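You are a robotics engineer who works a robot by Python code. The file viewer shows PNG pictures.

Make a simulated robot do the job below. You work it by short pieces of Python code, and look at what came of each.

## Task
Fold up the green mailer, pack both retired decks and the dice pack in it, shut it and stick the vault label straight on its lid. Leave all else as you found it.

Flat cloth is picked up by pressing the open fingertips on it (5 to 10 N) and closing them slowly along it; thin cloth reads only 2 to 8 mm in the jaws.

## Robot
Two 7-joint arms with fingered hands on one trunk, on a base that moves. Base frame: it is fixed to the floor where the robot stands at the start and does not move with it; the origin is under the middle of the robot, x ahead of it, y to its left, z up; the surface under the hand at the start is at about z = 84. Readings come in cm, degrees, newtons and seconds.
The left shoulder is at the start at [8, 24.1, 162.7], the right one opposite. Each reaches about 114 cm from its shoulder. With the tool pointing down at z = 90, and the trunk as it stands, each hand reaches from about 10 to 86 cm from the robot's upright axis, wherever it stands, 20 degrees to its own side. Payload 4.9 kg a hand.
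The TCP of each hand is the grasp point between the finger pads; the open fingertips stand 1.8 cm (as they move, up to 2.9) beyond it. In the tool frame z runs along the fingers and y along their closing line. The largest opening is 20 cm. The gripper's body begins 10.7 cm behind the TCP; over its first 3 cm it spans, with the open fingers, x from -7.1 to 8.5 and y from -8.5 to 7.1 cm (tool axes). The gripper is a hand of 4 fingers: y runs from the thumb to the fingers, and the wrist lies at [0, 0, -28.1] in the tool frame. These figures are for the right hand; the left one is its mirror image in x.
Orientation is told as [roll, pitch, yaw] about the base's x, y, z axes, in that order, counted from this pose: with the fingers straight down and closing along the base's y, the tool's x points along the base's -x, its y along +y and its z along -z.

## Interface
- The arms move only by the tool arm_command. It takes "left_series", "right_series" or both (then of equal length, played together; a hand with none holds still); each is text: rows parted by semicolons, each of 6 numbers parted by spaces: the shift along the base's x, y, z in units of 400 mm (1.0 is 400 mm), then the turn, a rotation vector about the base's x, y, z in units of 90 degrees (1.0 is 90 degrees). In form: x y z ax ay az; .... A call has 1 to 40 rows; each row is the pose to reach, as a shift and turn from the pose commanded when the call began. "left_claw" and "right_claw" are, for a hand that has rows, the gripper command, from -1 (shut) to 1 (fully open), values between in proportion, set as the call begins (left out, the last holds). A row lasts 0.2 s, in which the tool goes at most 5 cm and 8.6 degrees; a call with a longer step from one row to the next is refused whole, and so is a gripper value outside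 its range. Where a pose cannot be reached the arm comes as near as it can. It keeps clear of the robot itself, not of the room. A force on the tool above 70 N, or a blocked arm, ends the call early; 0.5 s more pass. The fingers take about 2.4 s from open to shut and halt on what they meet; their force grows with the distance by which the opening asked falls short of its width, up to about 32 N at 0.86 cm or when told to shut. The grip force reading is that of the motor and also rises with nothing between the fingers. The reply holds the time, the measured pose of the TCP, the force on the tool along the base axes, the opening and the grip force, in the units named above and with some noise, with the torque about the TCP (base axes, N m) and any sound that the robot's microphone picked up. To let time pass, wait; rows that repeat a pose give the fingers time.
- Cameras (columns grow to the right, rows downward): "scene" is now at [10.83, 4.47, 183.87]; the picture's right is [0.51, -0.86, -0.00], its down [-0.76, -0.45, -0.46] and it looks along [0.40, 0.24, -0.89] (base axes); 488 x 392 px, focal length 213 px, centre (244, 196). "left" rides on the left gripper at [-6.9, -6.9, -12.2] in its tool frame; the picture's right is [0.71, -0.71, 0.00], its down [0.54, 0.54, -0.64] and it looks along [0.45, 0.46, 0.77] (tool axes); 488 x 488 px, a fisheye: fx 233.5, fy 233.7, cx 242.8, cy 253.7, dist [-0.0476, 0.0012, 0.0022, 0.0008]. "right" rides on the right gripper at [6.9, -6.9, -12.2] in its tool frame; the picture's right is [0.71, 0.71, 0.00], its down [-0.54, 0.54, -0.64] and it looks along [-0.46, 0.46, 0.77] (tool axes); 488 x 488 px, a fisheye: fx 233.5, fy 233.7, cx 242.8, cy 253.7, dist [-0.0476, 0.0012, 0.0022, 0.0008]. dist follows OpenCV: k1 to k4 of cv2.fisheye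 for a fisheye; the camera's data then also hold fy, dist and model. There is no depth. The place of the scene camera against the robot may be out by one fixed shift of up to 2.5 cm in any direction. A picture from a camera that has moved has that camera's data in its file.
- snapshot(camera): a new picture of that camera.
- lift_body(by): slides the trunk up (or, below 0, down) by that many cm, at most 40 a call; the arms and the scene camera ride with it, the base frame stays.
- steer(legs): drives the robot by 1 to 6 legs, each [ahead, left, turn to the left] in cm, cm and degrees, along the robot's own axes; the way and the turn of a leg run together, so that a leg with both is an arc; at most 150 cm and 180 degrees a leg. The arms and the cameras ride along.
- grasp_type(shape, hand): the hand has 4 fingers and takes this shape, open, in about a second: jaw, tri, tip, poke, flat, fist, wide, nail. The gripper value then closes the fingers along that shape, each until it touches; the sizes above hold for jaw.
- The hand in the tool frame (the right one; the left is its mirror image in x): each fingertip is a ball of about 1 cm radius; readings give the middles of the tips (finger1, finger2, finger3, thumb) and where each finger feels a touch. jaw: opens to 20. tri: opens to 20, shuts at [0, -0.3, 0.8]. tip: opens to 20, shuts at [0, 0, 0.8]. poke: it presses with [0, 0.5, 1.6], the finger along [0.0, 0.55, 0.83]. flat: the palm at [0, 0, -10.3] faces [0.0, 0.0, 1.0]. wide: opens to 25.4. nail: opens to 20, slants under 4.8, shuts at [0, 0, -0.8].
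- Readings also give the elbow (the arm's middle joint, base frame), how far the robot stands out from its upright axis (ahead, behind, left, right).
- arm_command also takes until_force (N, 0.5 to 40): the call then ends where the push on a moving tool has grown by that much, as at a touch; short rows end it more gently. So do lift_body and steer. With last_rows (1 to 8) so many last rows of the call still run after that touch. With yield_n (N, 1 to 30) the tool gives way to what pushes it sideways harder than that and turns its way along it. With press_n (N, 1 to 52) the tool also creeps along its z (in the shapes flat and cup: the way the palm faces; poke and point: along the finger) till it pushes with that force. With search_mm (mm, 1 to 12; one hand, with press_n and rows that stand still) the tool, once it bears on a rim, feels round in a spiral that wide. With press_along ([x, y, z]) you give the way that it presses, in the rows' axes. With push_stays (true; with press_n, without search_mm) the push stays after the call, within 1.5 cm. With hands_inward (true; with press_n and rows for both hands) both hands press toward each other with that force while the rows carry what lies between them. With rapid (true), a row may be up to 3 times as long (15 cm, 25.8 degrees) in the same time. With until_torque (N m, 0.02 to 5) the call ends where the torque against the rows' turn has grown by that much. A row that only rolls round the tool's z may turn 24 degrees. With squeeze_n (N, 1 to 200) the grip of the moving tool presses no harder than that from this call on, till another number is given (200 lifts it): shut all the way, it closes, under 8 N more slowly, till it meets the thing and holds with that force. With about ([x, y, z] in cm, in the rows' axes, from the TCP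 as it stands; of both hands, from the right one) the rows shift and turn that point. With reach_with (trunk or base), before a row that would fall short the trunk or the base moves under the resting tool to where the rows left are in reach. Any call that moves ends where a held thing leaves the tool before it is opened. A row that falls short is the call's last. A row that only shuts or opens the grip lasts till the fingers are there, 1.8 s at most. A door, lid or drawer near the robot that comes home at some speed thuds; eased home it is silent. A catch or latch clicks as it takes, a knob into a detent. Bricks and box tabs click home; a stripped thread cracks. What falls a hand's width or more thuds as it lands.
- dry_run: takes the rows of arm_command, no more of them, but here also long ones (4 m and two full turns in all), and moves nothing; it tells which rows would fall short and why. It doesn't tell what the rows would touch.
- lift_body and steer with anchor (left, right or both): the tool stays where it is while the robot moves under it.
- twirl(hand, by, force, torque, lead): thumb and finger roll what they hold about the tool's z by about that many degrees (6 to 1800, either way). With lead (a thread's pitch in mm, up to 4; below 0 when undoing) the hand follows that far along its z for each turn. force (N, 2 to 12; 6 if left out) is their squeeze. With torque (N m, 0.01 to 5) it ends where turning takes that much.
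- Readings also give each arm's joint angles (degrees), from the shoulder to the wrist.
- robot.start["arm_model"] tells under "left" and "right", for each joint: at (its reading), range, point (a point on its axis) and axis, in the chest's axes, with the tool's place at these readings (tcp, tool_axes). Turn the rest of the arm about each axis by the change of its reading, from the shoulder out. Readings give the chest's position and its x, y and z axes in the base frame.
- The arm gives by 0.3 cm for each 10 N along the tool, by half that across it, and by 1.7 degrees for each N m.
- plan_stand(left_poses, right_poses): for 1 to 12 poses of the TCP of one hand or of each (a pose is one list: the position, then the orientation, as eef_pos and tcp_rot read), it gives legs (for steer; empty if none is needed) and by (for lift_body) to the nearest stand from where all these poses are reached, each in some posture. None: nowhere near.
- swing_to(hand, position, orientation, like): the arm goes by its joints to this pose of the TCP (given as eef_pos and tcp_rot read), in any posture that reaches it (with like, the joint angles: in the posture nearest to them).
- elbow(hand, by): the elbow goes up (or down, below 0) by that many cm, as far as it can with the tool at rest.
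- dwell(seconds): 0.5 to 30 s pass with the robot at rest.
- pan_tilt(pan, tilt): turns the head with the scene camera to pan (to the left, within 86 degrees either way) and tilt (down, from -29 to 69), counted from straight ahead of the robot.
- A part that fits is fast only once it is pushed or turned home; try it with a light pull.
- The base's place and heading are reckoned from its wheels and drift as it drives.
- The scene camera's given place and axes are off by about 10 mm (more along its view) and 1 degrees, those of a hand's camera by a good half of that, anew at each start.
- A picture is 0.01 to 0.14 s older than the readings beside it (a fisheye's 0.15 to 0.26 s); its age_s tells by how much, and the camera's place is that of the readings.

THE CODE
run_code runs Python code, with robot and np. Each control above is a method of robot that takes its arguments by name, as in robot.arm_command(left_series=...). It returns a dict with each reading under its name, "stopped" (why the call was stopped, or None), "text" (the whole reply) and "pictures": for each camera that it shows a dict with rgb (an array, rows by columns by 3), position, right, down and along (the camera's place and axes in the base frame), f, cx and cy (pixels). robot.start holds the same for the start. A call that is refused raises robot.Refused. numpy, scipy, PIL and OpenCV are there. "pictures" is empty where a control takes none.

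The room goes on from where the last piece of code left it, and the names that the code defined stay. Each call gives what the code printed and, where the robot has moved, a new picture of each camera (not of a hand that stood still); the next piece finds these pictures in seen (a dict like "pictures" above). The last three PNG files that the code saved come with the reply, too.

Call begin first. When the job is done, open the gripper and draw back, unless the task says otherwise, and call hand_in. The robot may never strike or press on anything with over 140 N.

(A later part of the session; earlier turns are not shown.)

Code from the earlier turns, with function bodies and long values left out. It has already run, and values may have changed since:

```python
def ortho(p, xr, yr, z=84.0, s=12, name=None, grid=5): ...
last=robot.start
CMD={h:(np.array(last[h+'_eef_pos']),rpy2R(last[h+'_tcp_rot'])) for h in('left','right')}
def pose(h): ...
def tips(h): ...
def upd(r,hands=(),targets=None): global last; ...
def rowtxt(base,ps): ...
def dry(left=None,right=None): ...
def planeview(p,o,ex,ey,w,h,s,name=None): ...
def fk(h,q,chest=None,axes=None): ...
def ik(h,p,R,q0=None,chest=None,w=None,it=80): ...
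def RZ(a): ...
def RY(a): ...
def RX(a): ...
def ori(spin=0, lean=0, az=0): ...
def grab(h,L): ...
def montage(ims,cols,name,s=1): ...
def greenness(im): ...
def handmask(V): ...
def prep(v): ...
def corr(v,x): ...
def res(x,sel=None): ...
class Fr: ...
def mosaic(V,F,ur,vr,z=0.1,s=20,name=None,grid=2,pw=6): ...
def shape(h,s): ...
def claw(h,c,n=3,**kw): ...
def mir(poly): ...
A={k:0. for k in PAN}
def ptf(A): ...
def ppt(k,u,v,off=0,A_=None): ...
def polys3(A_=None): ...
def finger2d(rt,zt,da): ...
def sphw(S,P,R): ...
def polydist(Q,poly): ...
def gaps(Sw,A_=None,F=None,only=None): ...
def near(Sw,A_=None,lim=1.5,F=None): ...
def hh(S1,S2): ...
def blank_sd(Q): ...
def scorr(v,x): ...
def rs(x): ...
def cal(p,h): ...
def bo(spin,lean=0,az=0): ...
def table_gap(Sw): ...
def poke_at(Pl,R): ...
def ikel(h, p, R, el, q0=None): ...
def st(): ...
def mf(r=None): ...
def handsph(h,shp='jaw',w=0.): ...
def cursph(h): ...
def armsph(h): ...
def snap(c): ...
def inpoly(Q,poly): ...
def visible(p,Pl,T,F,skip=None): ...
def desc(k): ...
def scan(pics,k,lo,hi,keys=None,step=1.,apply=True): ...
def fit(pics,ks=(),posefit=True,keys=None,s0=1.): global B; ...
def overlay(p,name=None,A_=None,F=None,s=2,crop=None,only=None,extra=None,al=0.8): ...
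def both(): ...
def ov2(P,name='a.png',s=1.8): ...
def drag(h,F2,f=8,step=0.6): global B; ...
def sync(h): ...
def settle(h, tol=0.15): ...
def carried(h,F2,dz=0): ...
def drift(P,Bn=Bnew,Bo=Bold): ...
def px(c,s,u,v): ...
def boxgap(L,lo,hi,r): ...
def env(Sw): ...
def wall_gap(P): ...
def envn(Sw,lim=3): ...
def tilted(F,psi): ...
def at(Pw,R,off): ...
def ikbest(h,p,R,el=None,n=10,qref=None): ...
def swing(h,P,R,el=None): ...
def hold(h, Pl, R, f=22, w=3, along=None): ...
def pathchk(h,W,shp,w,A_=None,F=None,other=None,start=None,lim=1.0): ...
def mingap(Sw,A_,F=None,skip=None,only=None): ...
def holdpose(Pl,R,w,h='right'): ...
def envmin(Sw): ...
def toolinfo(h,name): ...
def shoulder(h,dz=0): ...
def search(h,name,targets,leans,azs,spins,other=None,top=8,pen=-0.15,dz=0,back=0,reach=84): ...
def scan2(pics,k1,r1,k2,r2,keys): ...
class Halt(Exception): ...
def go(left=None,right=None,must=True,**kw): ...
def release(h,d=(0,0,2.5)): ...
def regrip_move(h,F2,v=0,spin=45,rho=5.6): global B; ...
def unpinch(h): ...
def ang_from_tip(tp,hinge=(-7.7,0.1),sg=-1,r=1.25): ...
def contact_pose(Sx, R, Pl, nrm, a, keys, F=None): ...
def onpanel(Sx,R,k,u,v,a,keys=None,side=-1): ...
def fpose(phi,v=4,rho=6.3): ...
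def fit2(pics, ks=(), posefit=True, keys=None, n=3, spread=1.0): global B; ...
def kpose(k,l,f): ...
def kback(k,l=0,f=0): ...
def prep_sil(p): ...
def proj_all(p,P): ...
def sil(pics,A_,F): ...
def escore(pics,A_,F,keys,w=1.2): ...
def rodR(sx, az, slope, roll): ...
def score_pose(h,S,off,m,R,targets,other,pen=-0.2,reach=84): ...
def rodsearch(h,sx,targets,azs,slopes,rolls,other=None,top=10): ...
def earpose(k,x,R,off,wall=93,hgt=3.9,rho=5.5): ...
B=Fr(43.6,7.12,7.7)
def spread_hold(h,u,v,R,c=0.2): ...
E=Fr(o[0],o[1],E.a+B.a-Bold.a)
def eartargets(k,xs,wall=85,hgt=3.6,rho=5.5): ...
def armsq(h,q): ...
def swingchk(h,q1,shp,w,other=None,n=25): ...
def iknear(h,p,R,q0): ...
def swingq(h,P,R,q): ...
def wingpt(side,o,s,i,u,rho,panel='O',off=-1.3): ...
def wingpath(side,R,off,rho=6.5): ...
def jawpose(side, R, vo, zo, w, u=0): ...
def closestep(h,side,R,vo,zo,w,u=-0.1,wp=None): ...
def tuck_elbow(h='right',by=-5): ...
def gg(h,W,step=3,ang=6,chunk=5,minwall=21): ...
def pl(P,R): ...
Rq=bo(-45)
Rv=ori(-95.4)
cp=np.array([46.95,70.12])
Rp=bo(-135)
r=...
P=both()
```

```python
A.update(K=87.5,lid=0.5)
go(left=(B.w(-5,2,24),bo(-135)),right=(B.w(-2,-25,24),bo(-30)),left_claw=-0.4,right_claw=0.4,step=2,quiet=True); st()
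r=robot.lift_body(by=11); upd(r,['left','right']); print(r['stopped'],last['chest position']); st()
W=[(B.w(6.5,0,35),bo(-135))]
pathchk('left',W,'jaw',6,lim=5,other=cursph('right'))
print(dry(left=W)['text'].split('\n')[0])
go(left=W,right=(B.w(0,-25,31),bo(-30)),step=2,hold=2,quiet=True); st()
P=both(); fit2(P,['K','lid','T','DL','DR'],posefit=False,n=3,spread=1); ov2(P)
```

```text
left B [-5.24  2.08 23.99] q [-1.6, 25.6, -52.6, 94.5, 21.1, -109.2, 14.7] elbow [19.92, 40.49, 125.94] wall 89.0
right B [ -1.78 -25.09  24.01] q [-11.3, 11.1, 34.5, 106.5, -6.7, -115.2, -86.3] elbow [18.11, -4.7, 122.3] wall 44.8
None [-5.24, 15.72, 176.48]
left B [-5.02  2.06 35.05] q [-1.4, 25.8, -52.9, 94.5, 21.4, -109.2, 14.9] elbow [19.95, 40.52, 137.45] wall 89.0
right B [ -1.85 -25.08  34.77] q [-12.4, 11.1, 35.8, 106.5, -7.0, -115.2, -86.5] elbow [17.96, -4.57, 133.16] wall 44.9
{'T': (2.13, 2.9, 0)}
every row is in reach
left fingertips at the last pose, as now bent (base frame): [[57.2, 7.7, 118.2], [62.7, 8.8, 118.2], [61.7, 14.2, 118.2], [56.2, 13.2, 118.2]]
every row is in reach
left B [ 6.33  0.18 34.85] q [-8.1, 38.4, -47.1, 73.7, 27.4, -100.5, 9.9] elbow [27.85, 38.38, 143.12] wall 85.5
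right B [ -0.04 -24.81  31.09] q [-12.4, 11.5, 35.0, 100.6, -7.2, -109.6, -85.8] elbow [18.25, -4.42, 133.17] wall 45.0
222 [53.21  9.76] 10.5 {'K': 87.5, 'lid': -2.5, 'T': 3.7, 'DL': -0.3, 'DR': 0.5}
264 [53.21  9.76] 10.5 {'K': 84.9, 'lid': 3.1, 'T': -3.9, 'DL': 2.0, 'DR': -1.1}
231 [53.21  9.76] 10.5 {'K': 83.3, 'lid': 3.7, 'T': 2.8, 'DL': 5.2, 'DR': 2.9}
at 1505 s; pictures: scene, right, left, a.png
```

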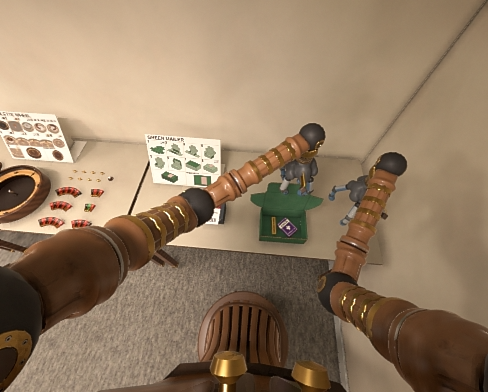

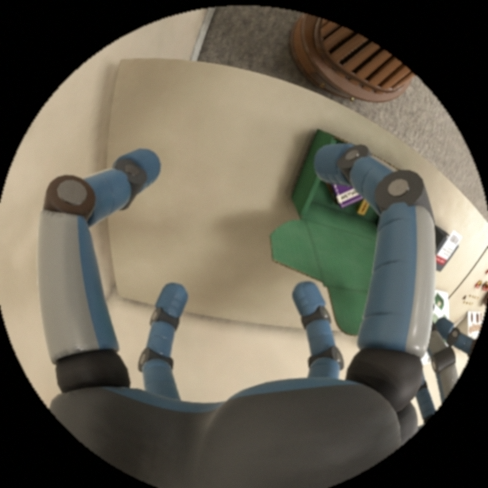

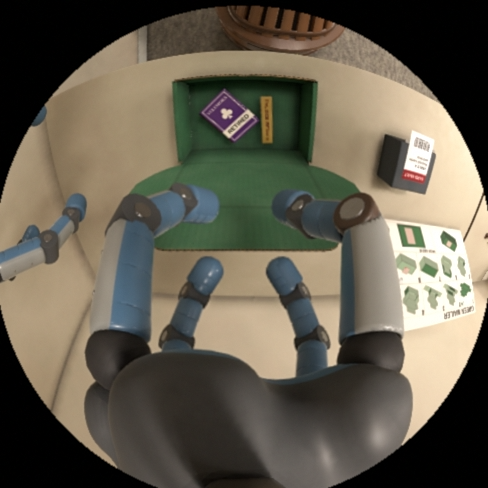

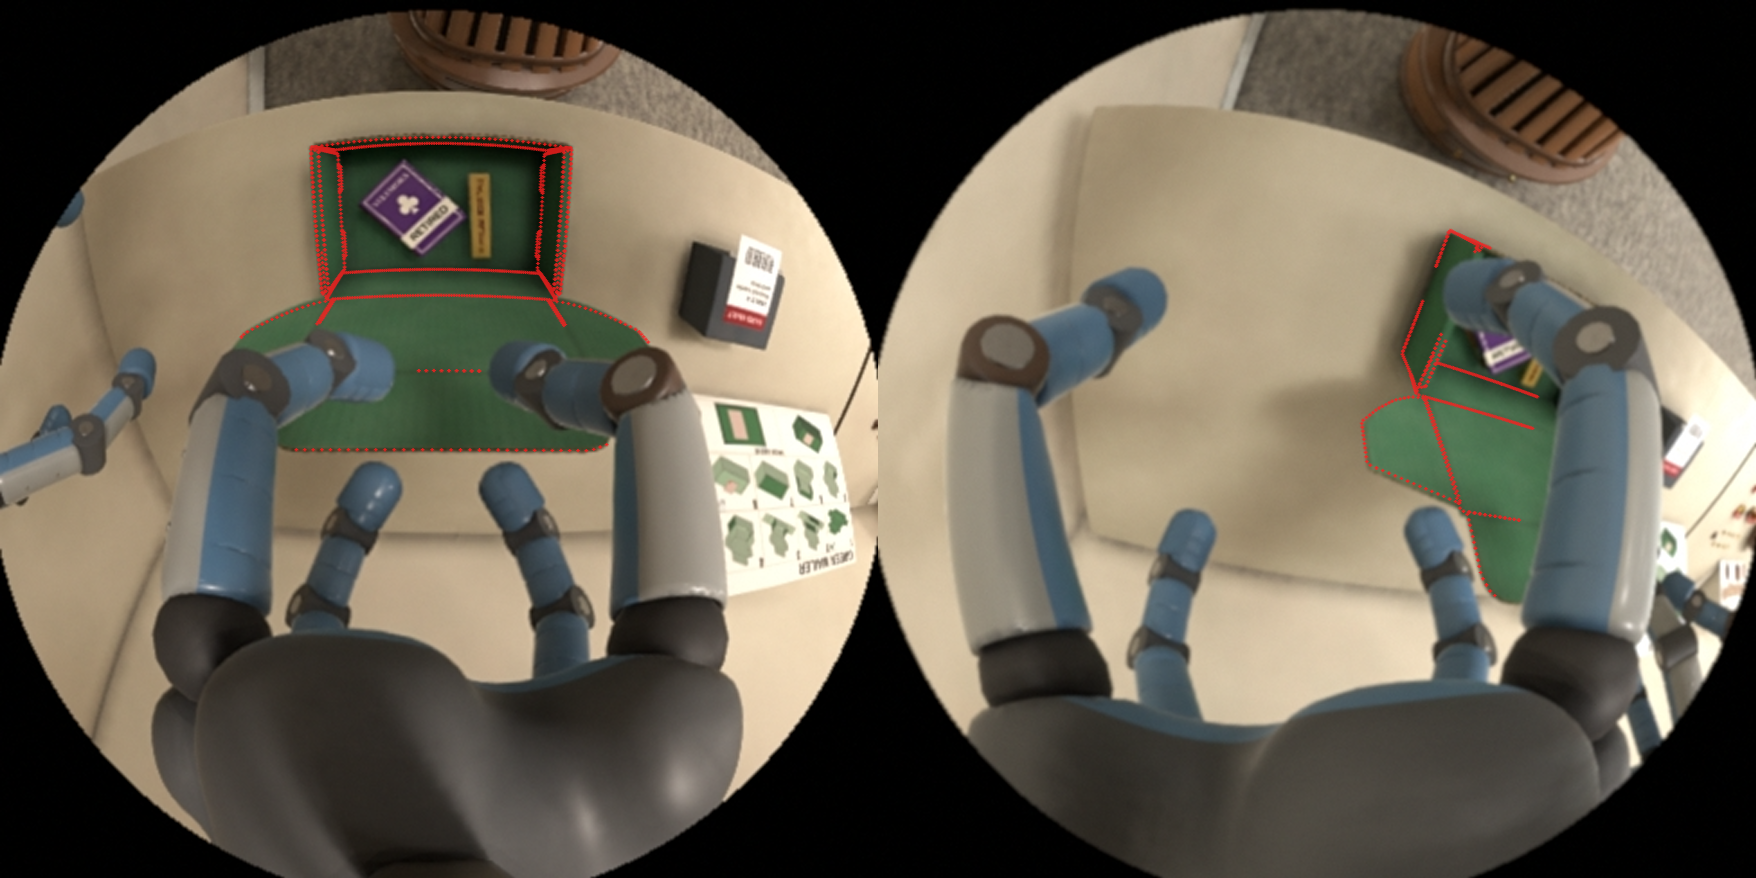

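```python
pp=ppt('T',36.2,0); print(pp,ppt('T',38.4,0),ppt('T',30.9,0))
A['K']=87; hinge=ppt('K',15.8,0); ph0=-np.degrees(np.arctan2(pp[0]-hinge[0],pp[2]-hinge[2])); print(hinge,ph0)
A.update(lid=ph0+3,T=0)
def tuckpose(ph,T,lead,rho=5.3,spin=-135):
    a=dict(A,lid=ph+90-A['K'],T=T); R=bo(spin,ph+T+lead,0)
    return at(B.w(ppt('T',30.9+rho,0,0,a)),R,[0,0,0.8]),a
t0,_=tuckpose(ph0,0,3)
TP=[(ph0,0,3),(-9,1,11),(-13,4,14),(-15,12,12),(-17,22,9),(-19,32,6),(-21,42,3),(-24,54,0),(-27,66,-3),(-30,78,-6),(-33,90,-9),(-35,99,-12)]
for x in TP:
    t,a=tuckpose(*x); S=sphw(handsph('left','jaw',0.7),*t); print(x,B.l(t[0]).round(1),{k:v[:2] for k,v in near(S,a,2).items()},round(hh(S,cursph('right')),1))
print(robot.dry_run(left_series=rowtxt(CMD['left'],[tuckpose(*x)[0] for x in TP]))['text'].split('\n')[0])
go(left=(t0[0]+[0,0,5],t0[1]),step=1,quiet=True); settle('left')
r=go(left=t0,step=0.7,until_force=3,hold=1,quiet=True)
claw('left',-1,n=8,squeeze_n=16); print(last['left_gripper_width'],last['left_finger_force'],mf(),last['left_fingertips'])
P=both(); ov2(P)
```

```text
[ 9.5   0.   28.53] [ 9.73  0.   30.72] [ 8.96  0.   23.26]
[8.12 0.   8.19] -3.8697891434897893
(np.float64(-3.8697891434897893), 0, 3) [ 9.5  0.  29.3] {'T': (-0.38, 22.9)} 10.4
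(-9, 1, 11) [11.2 -0.  29.2] {'T': (-0.4, 22.9)} 10.5
(-13, 4, 14) [12.3  0.  28.9] {'T': (-0.41, 22.9)} 10.7
(-15, 12, 12) [12.2  0.  28.9] {'T': (-0.41, 22.9)} 10.5
(-17, 22, 9) [11.9 -0.  28.7] {'T': (-0.4, 22.9)} 10.4
(-19, 32, 6) [11.6  0.  28.4] {'T': (-0.39, 22.9)} 10.2
(-21, 42, 3) [11.3  0.  28. ] {'T': (-0.38, 22.9)} 10.1
(-24, 54, 0) [11.2 -0.  27.3] {'T': (-0.38, 12.9)} 10.1
(-27, 66, -3) [11.2  0.  26.4] {'T': (-0.38, 2.9)} 10.0
(-30, 78, -6) [11.2 -0.  25.4] {'T': (-0.39, 12.9)} 9.8
(-33, 90, -9) [11.3 -0.  24.3] {'T': (-0.4, 2.9)} 9.9
(-35, 99, -12) [11.4 -0.  23.4] {'T': (-0.41, 12.9)} 9.9
every row is in reach
0.63 16.7 {'left': [-0.05, -0.06, 0.05], 'right': [0.07, -0.09, 0.11]} [[-1.11, -0.01, 0.78], [0.11, 1.15, 0.71], [1.28, 0.03, 0.71], [0.06, -1.08, 0.73]]
at 1515 s; pictures: scene, left, a.png
```

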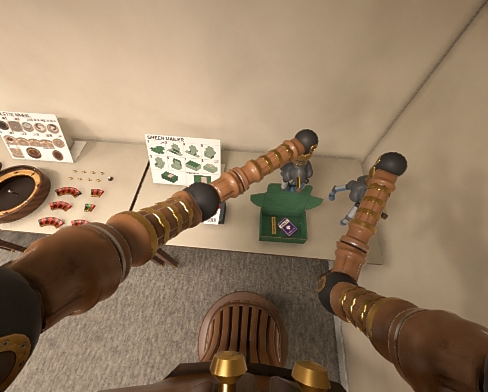

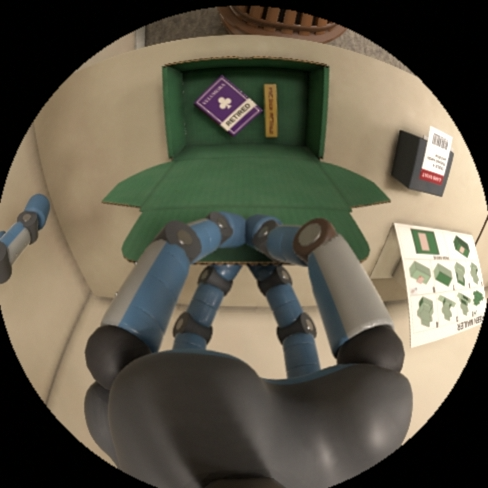

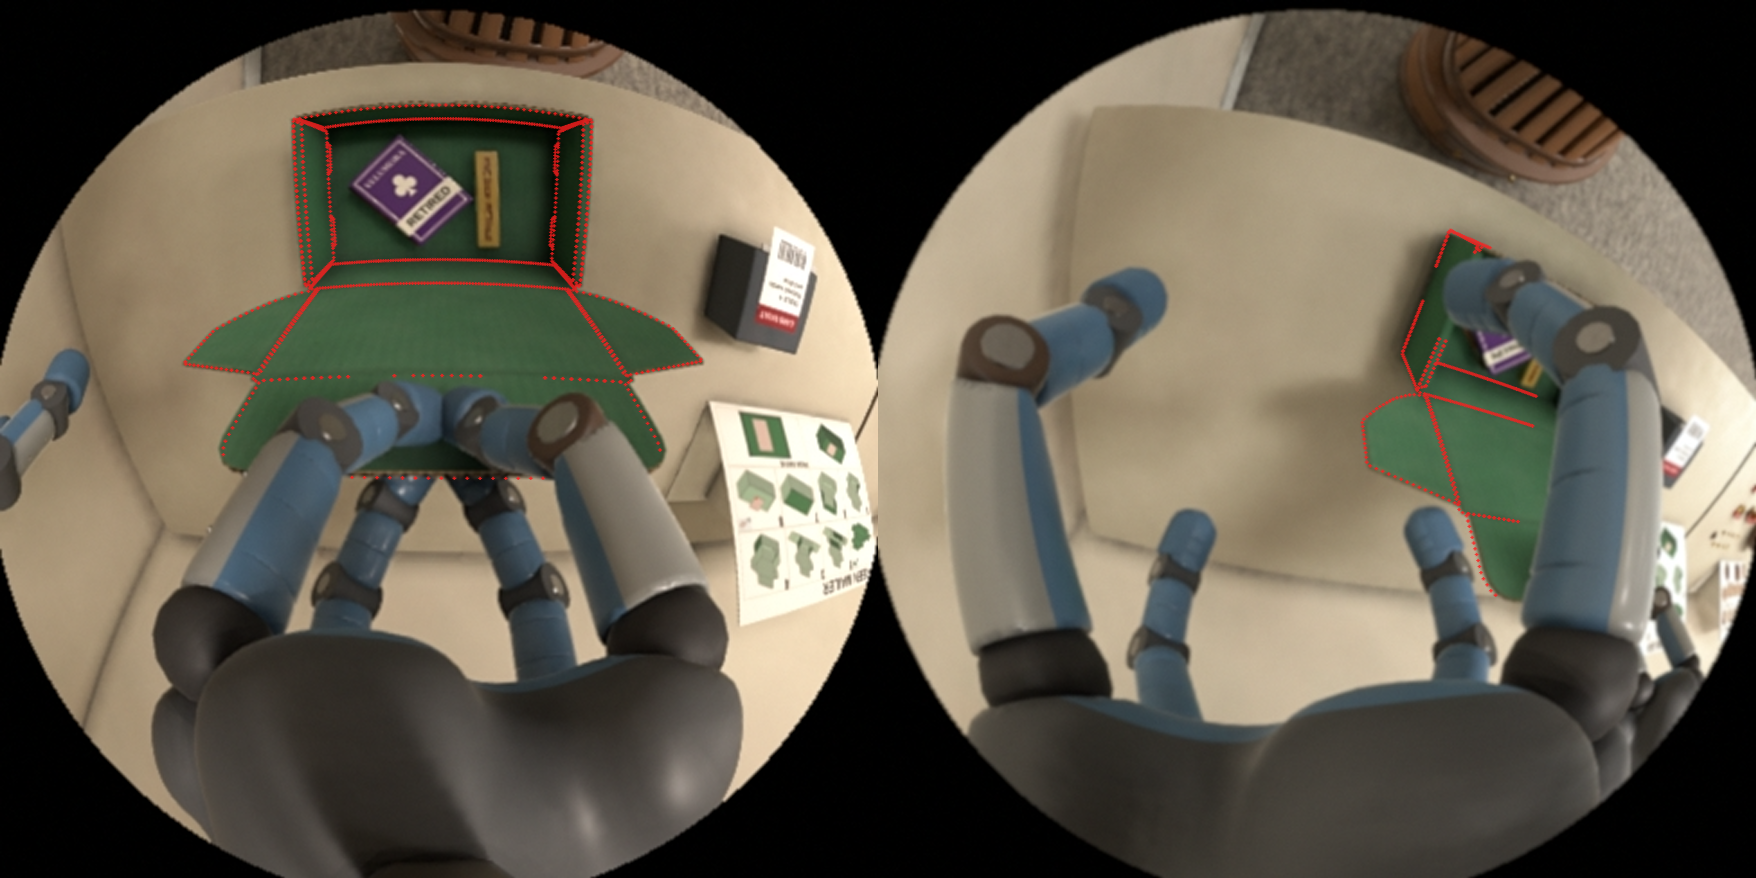

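```python
claw('left',-1,n=4,squeeze_n=24)
for x in TP[1:6]:
    t,a=tuckpose(*x); r=go(left=t,step=0.4,ang=3,hold=2,until_force=10,quiet=True); print(x,mf()['left'],last['left_torque'],B.l(pose('left')[0]).round(1))
    A.update(lid=a['lid'],T=a['T'])
    if r['stopped']: break
P=both(); fit2(P,['lid','T'],posefit=True,n=2,spread=1); ov2(P)
```

```text
(-9, 1, 11) [-0.34, 0.18, 0.29] [-0.02, 0.14, -0.01] [10.9  0.  29.2]
(-13, 4, 14) [-0.98, 0.36, 3.93] [0.0, 0.14, -0.03] [12.1 -0.  29. ]
(-15, 12, 12) [-0.6, 0.11, 4.67] [-0.07, 0.23, -0.06] [12.1 -0.  29. ]
(-17, 22, 9) [-0.98, -0.19, 6.11] [-0.02, 0.22, -0.09] [11.8 -0.1 29. ]
(-19, 32, 6) [-0.7, 0.42, 9.01] [-0.03, 0.15, -0.1] [11.4 -0.1 28.8]
-328 [53.46 10.08] 9.7 {'lid': -14.7, 'T': 30.7}
-208 [54.13 10.17] 10.0 {'lid': -11.4, 'T': 28.4}
at 1522 s; pictures: scene, left, a.png
```

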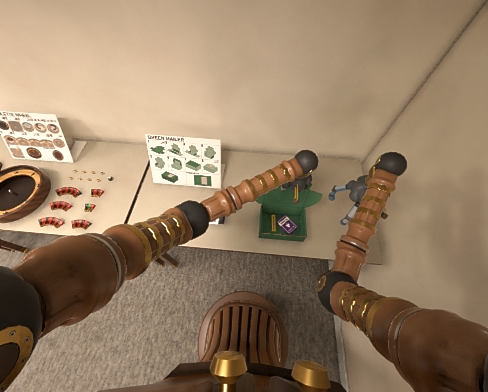

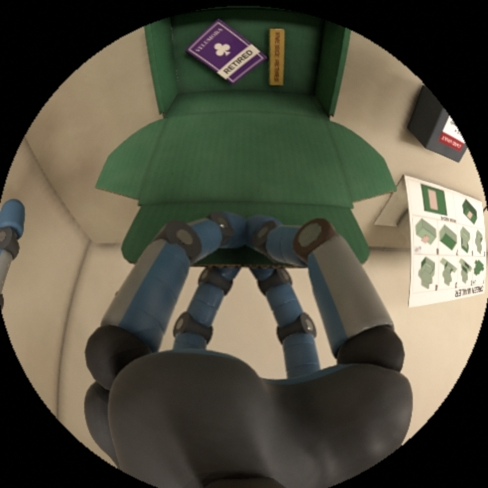

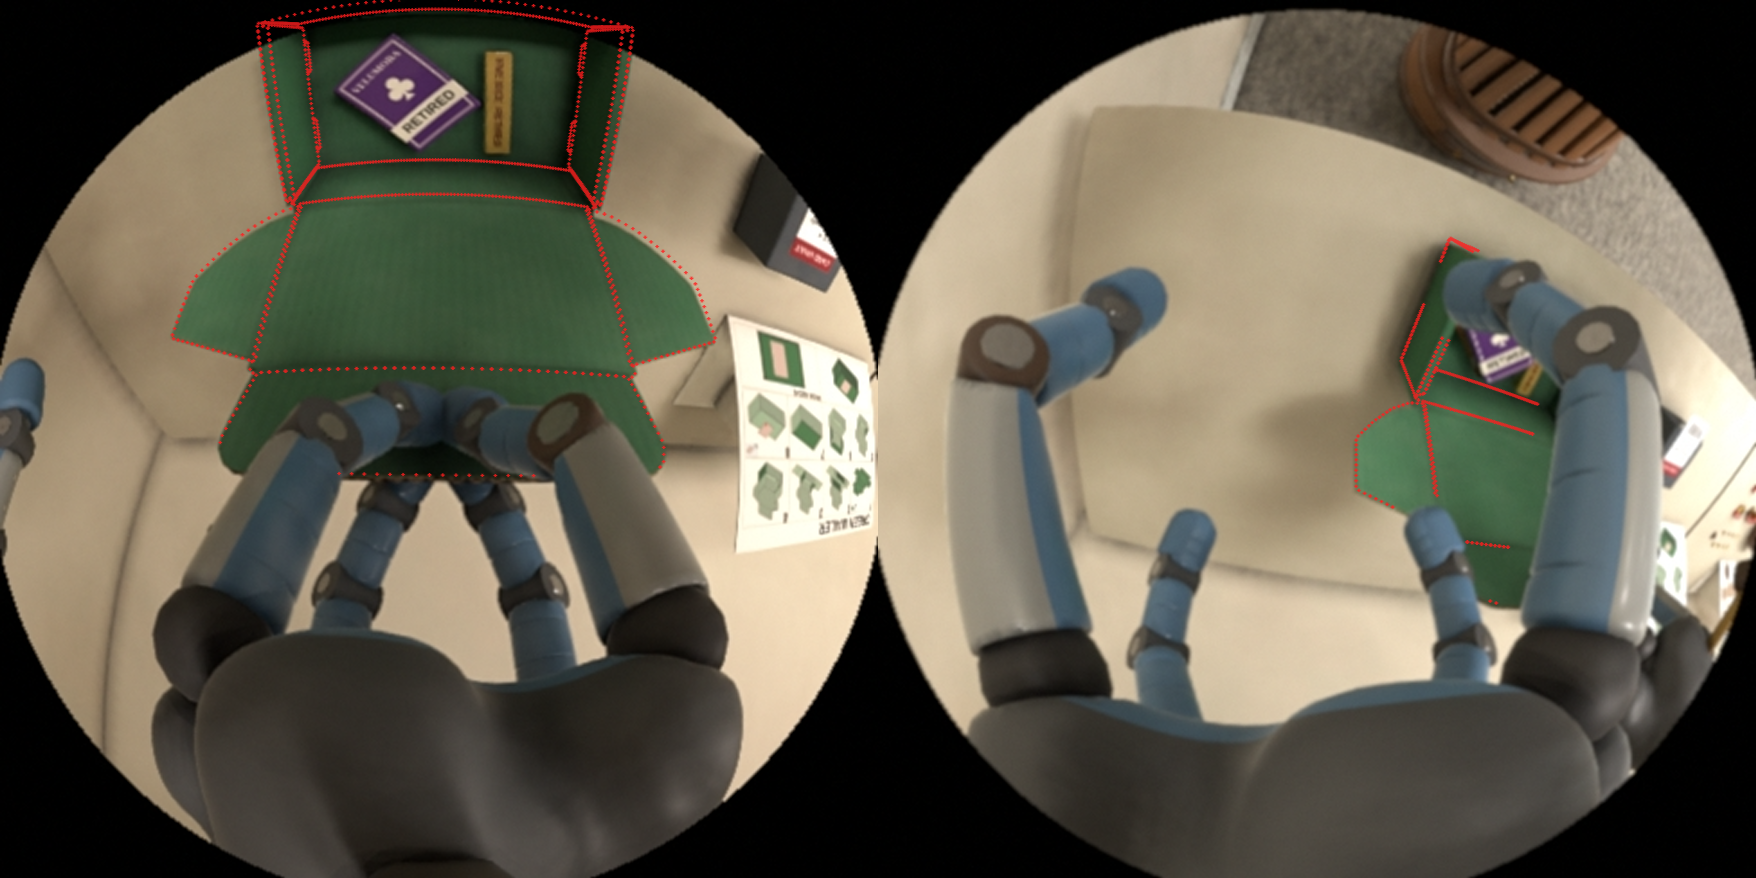

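```python
print(B.l(pose('left')[0]),tuckpose(-14.4,28.4,8)[0][0],pose('left')[0])
for x in [(-18,42,3),(-22,54,0),(-26,68,-3)]:
    t,a=tuckpose(*x); r=go(left=t,step=0.4,ang=3,hold=2,until_force=10,quiet=True); print(x,mf()['left'],last['left_torque'],B.l(pose('left')[0]).round(1))
    A.update(lid=a['lid'],T=a['T'])
    if r['stopped']: break
P=both(); fit2(P,['lid','T'],posefit=True,n=3,spread=1); ov2(P)
```

```text
[10.4  -0.29 28.81] [ 64.27  11.96 112.7 ] [ 64.42  11.69 112.81]
(-18, 42, 3) [-0.44, -1.18, 7.11] [-0.03, 0.17, -0.05] [10.  -0.2 28.4]
(-22, 54, 0) [0.44, 0.1, 10.4] [0.06, -0.09, -0.02] [10.3 -0.2 27.9]
(-26, 68, -3) [0.93, -1.58, 7.97] [0.01, -0.11, -0.01] [10.6 -0.1 26.8]
-9 [55.52 10.78] 9.2 {'lid': -18.6, 'T': 66.4}
-45 [55.38 10.46] 10.0 {'lid': -19.0, 'T': 66.1}
4 [55.62 10.81] 9.0 {'lid': -17.4, 'T': 65.9}
at 1526 s; pictures: scene, left, a.png
```

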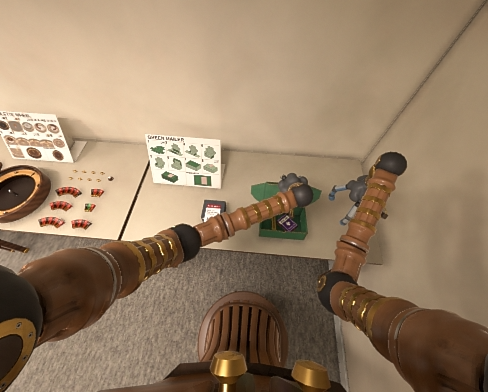

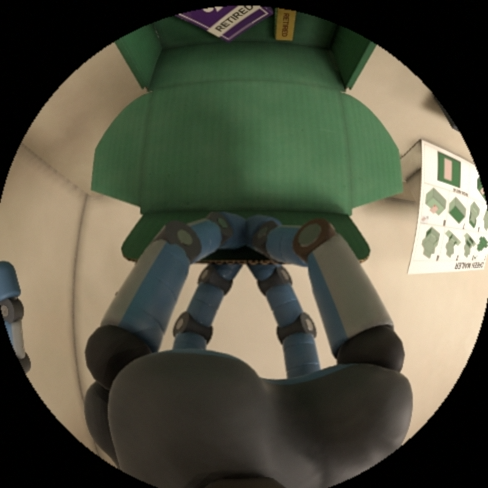

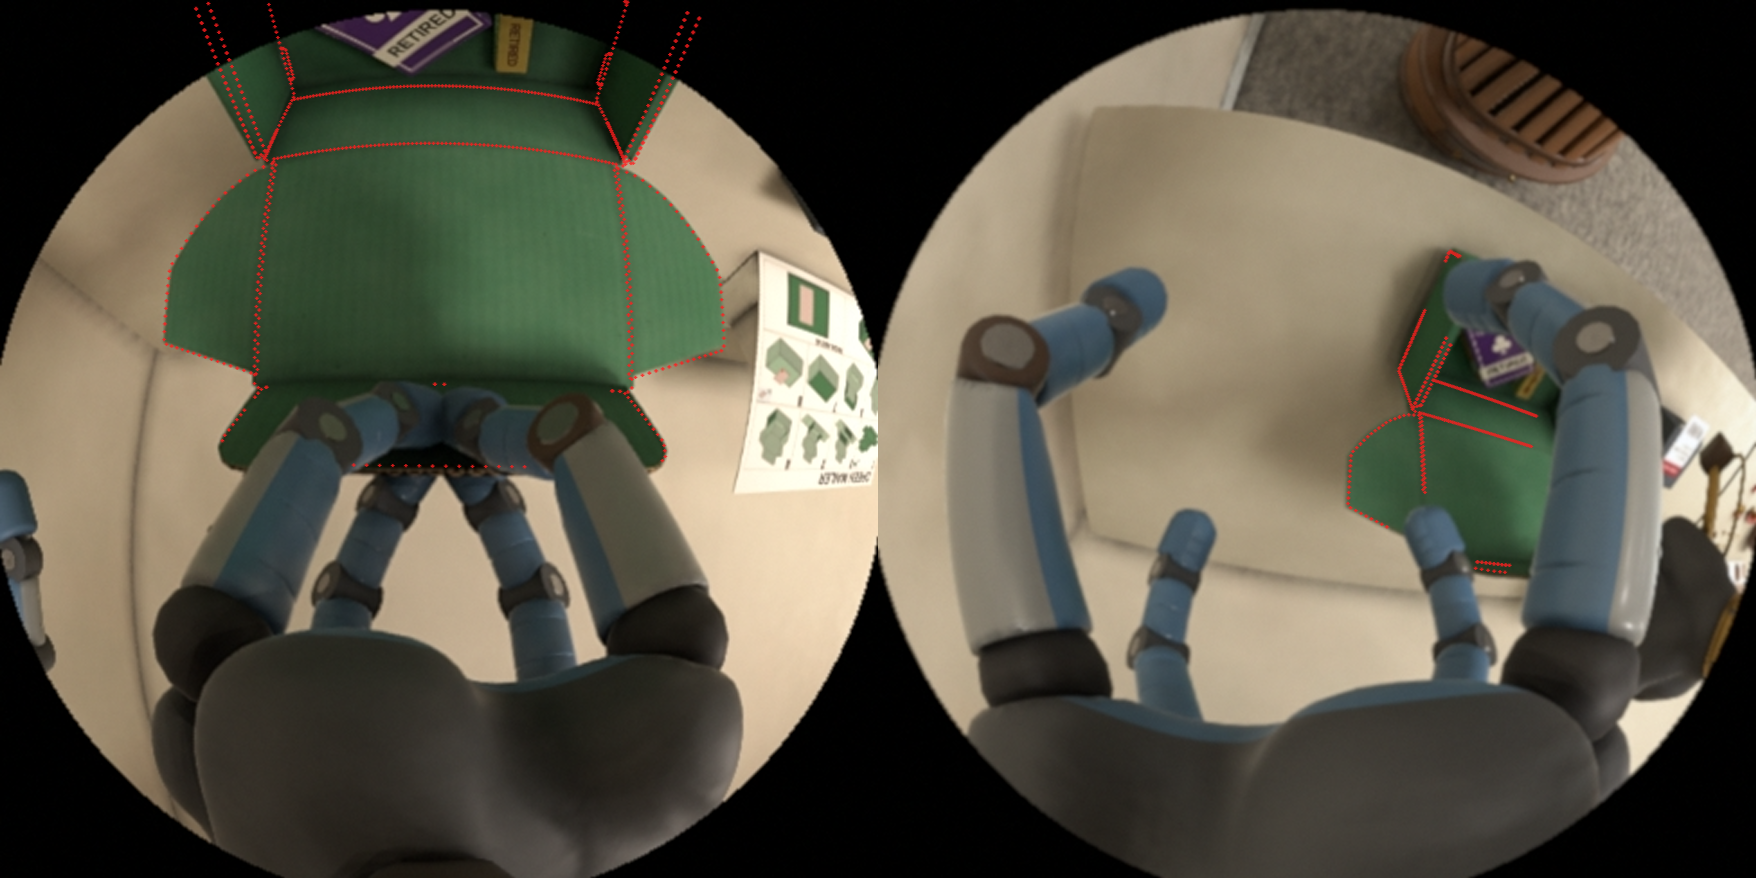

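```python
print(tuckpose(-20.4,65.9,-6.5)[0][0],pose('left')[0])
for x in [(-22,78,-6),(-23,90,-6),(-24,101,-6)]:
    t,a=tuckpose(*x); r=go(left=t,step=0.4,ang=3,hold=2,until_force=10,quiet=True); print(x,mf()['left'],last['left_torque'],B.l(pose('left')[0]).round(1))
    A.update(lid=a['lid'],T=a['T'])
    if r['stopped']: break
P=both(); fit2(P,['lid','T'],posefit=True,n=3,spread=1); ov2(P); st()
```

```text
[ 64.61  12.23 110.68] [ 64.56  11.92 110.8 ]
(-22, 78, -6) [0.73, -2.73, 5.24] [0.01, -0.03, 0.08] [ 8.6 -0.1 26. ]
(-23, 90, -6) [-0.3, -0.46, 5.44] [0.01, -0.06, 0.06] [ 8.3 -0.  24.7]
(-24, 101, -6) [0.09, -0.15, 3.93] [0.02, -0.05, 0.02] [ 8.3 -0.1 23.7]
151 [55.88 11.1 ] 9.2 {'lid': -21.3, 'T': 98.0}
167 [55.88 10.87] 9.7 {'lid': -21.4, 'T': 98.7}
146 [55.77 10.99] 9.4 {'lid': -21.7, 'T': 98.6}
left B [ 8.   -0.26 23.73] q [-4.8, 20.7, -70.2, 60.7, -58.7, -61.5, 59.1] elbow [15.14, 38.4, 134.88] wall 87.7
right B [ -2.49 -25.48  31.09] q [-12.3, 11.7, 35.0, 100.3, -7.3, -109.6, -85.8] elbow [18.47, -4.48, 133.32] wall 44.9
at 1530 s; pictures: scene, left, a.png
```

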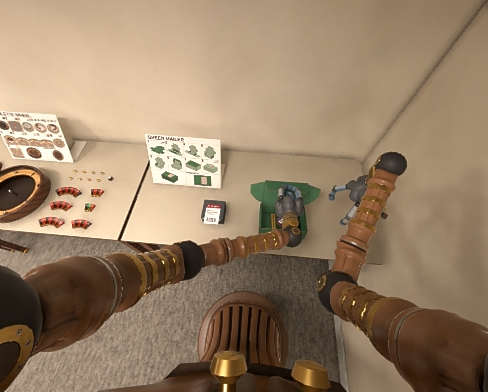

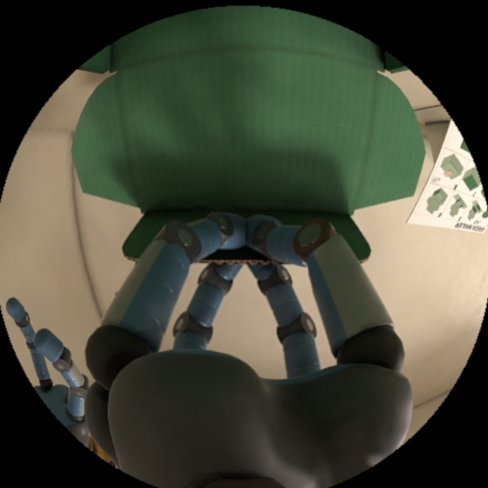

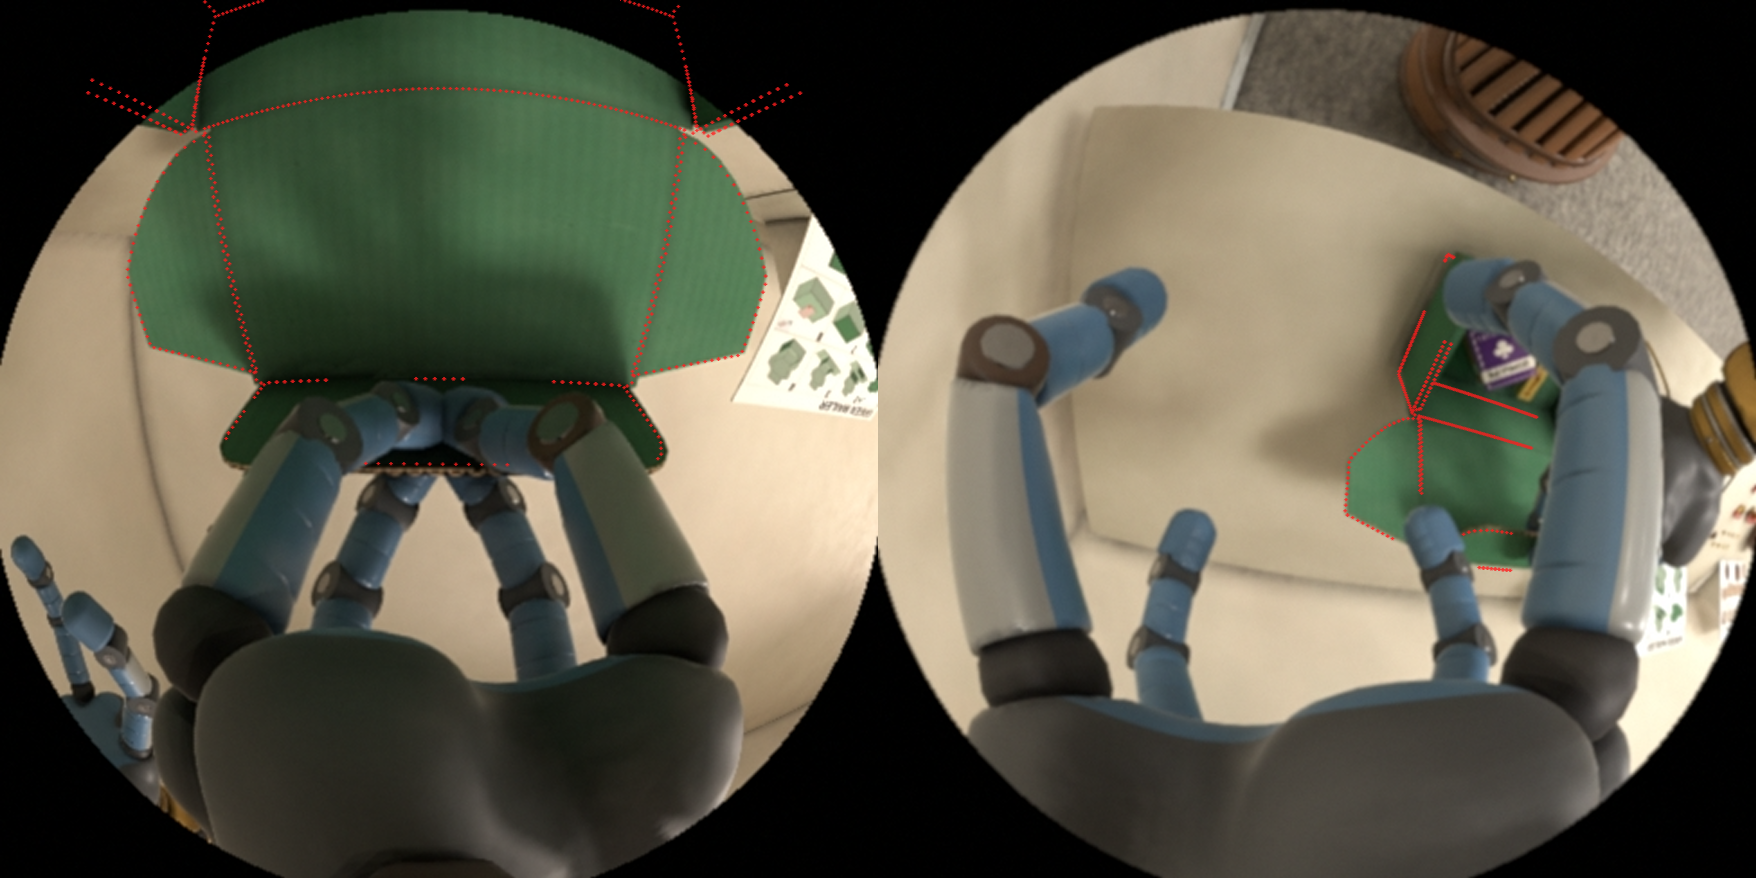

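```python
for x in [(-23,90,-5),(-21,79,-4)]:
    t,a=tuckpose(*x); r=go(left=t,step=0.4,ang=3,hold=2,quiet=True,must=False); print(x,mf()['left'],last['left_torque'])
claw('left',-0.4,n=8,squeeze_n=200)
p,R=CMD['left']
go(left=(p-R[:,2]*7+[0,0,1.5],None),step=1.5,quiet=True,must=False)
go(left=(B.w(-3,6,27),bo(-135,25,0)),step=2,quiet=True,must=False)
A.update(lid=-17,T=70)
P=both(); fit2(P,['K','lid','T'],posefit=True,n=4,spread=1.5); ov2(P); st()
```

```text
(-23, 90, -5) [-0.49, -1.65, 2.34] [-0.03, 0.0, 0.04]
(-21, 79, -4) [-0.92, -0.13, 1.28] [0.0, 0.04, 0.05]
8 [54.68 10.78] 11.0 {'K': 93.0, 'lid': -15.9, 'T': 64.2}
6 [54.63 10.76] 10.8 {'K': 92.2, 'lid': -14.8, 'T': 63.9}
-38 [54.66 10.81] 10.9 {'K': 94.0, 'lid': -21.4, 'T': 68.5}
-32 [54.62 10.78] 11.1 {'K': 93.0, 'lid': -19.1, 'T': 67.7}
left B [-1.64  6.06 27.06] q [14.5, 9.5, -63.5, 96.9, -10.7, -84.3, 4.5] elbow [8.09, 41.15, 132.68] wall 91.7
right B [ -1.82 -25.63  31.14] q [-12.3, 11.7, 35.0, 100.3, -7.3, -109.5, -85.9] elbow [18.27, -4.32, 133.13] wall 45.1
at 1540 s; pictures: scene, left, a.png
```

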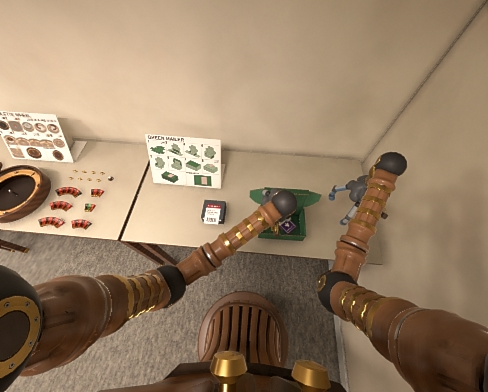

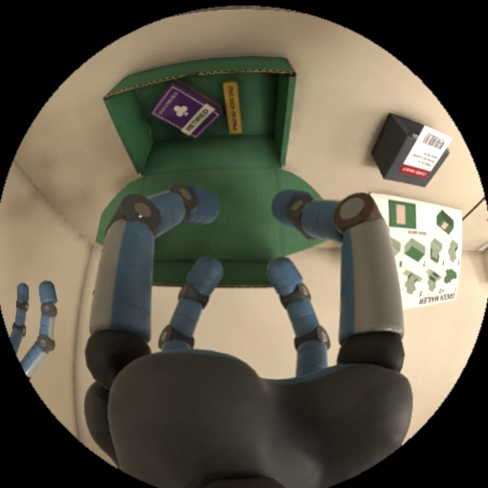

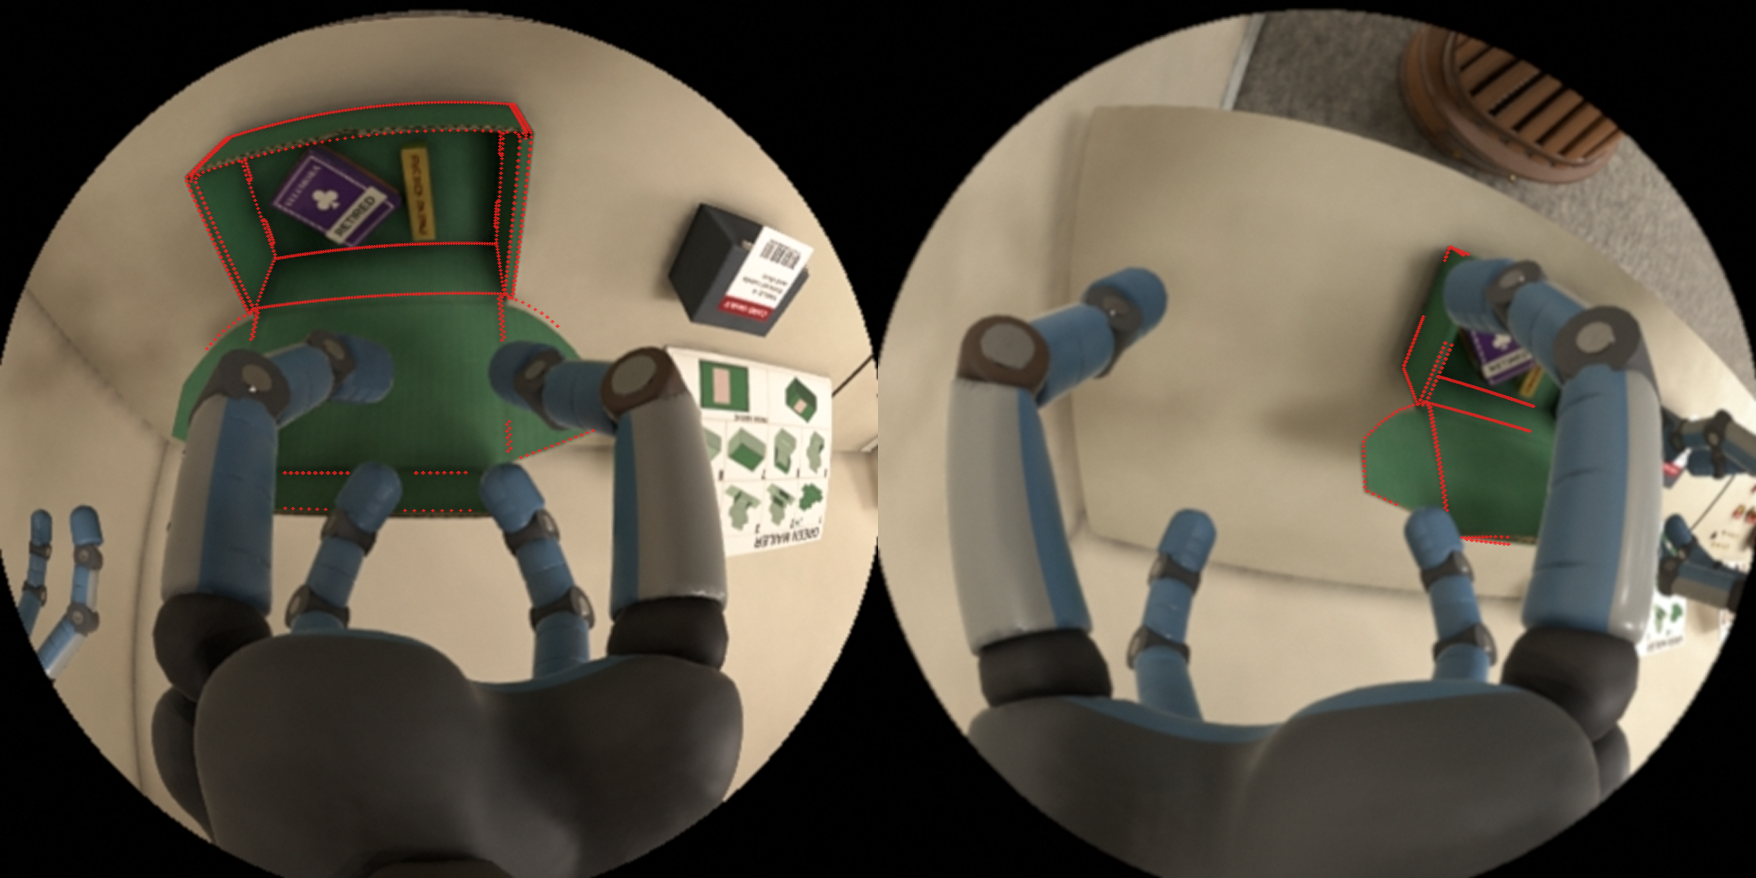

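```python
A.update(K=88,lid=-11,T=65)
Wl=[(B.w(-4,24,24),bo(-135))]; Wr=[(B.w(-5,-20,20),bo(-45)),(B.w(-5,-3,15),bo(-45))]
pathchk('left',Wl,'jaw',6,lim=4); pathchk('right',Wr,'jaw',6,lim=4)
go(left=Wl,step=2.5,quiet=True)
go(right=Wr[0],right_claw=-0.4,squeeze_n=200,step=2.5,quiet=True)
go(right=Wr[1],step=2.5,hold=2,quiet=True); st()
P=both(); fit2(P,['F','K','lid','T'],posefit=True,n=4,spread=1); ov2(P)
mosaic([P[1]],B,(-10,10),(-14,14),z=4.1,s=30,name='b.png',grid=2)
```

```text
{'T': (2.86, 12.4, 0)}
{}
left B [-4.1  23.98 23.81] q [29.3, 4.9, -50.7, 98.0, 3.9, -100.6, -21.5] elbow [5.08, 42.51, 132.15] wall 93.6
right B [-4.98 -2.74 15.24] q [-28.7, 1.3, 21.2, 88.6, -0.4, -89.9, -39.6] elbow [10.56, -5.03, 131.87] wall 45.8
-128 [54.56 10.6 ] 11.0 {'F': 89.7, 'K': 87.7, 'lid': -7.0, 'T': 61.3}
-152 [54.54 10.65] 10.8 {'F': 90.0, 'K': 87.0, 'lid': -10.5, 'T': 68.5}
-134 [54.54 10.6 ] 10.8 {'F': 89.9, 'K': 87.7, 'lid': -8.3, 'T': 63.0}
-135 [54.61 10.6 ] 10.8 {'F': 89.3, 'K': 86.5, 'lid': -4.9, 'T': 60.3}
at 1547 s; pictures: scene, right, left, a.png, b.png
```

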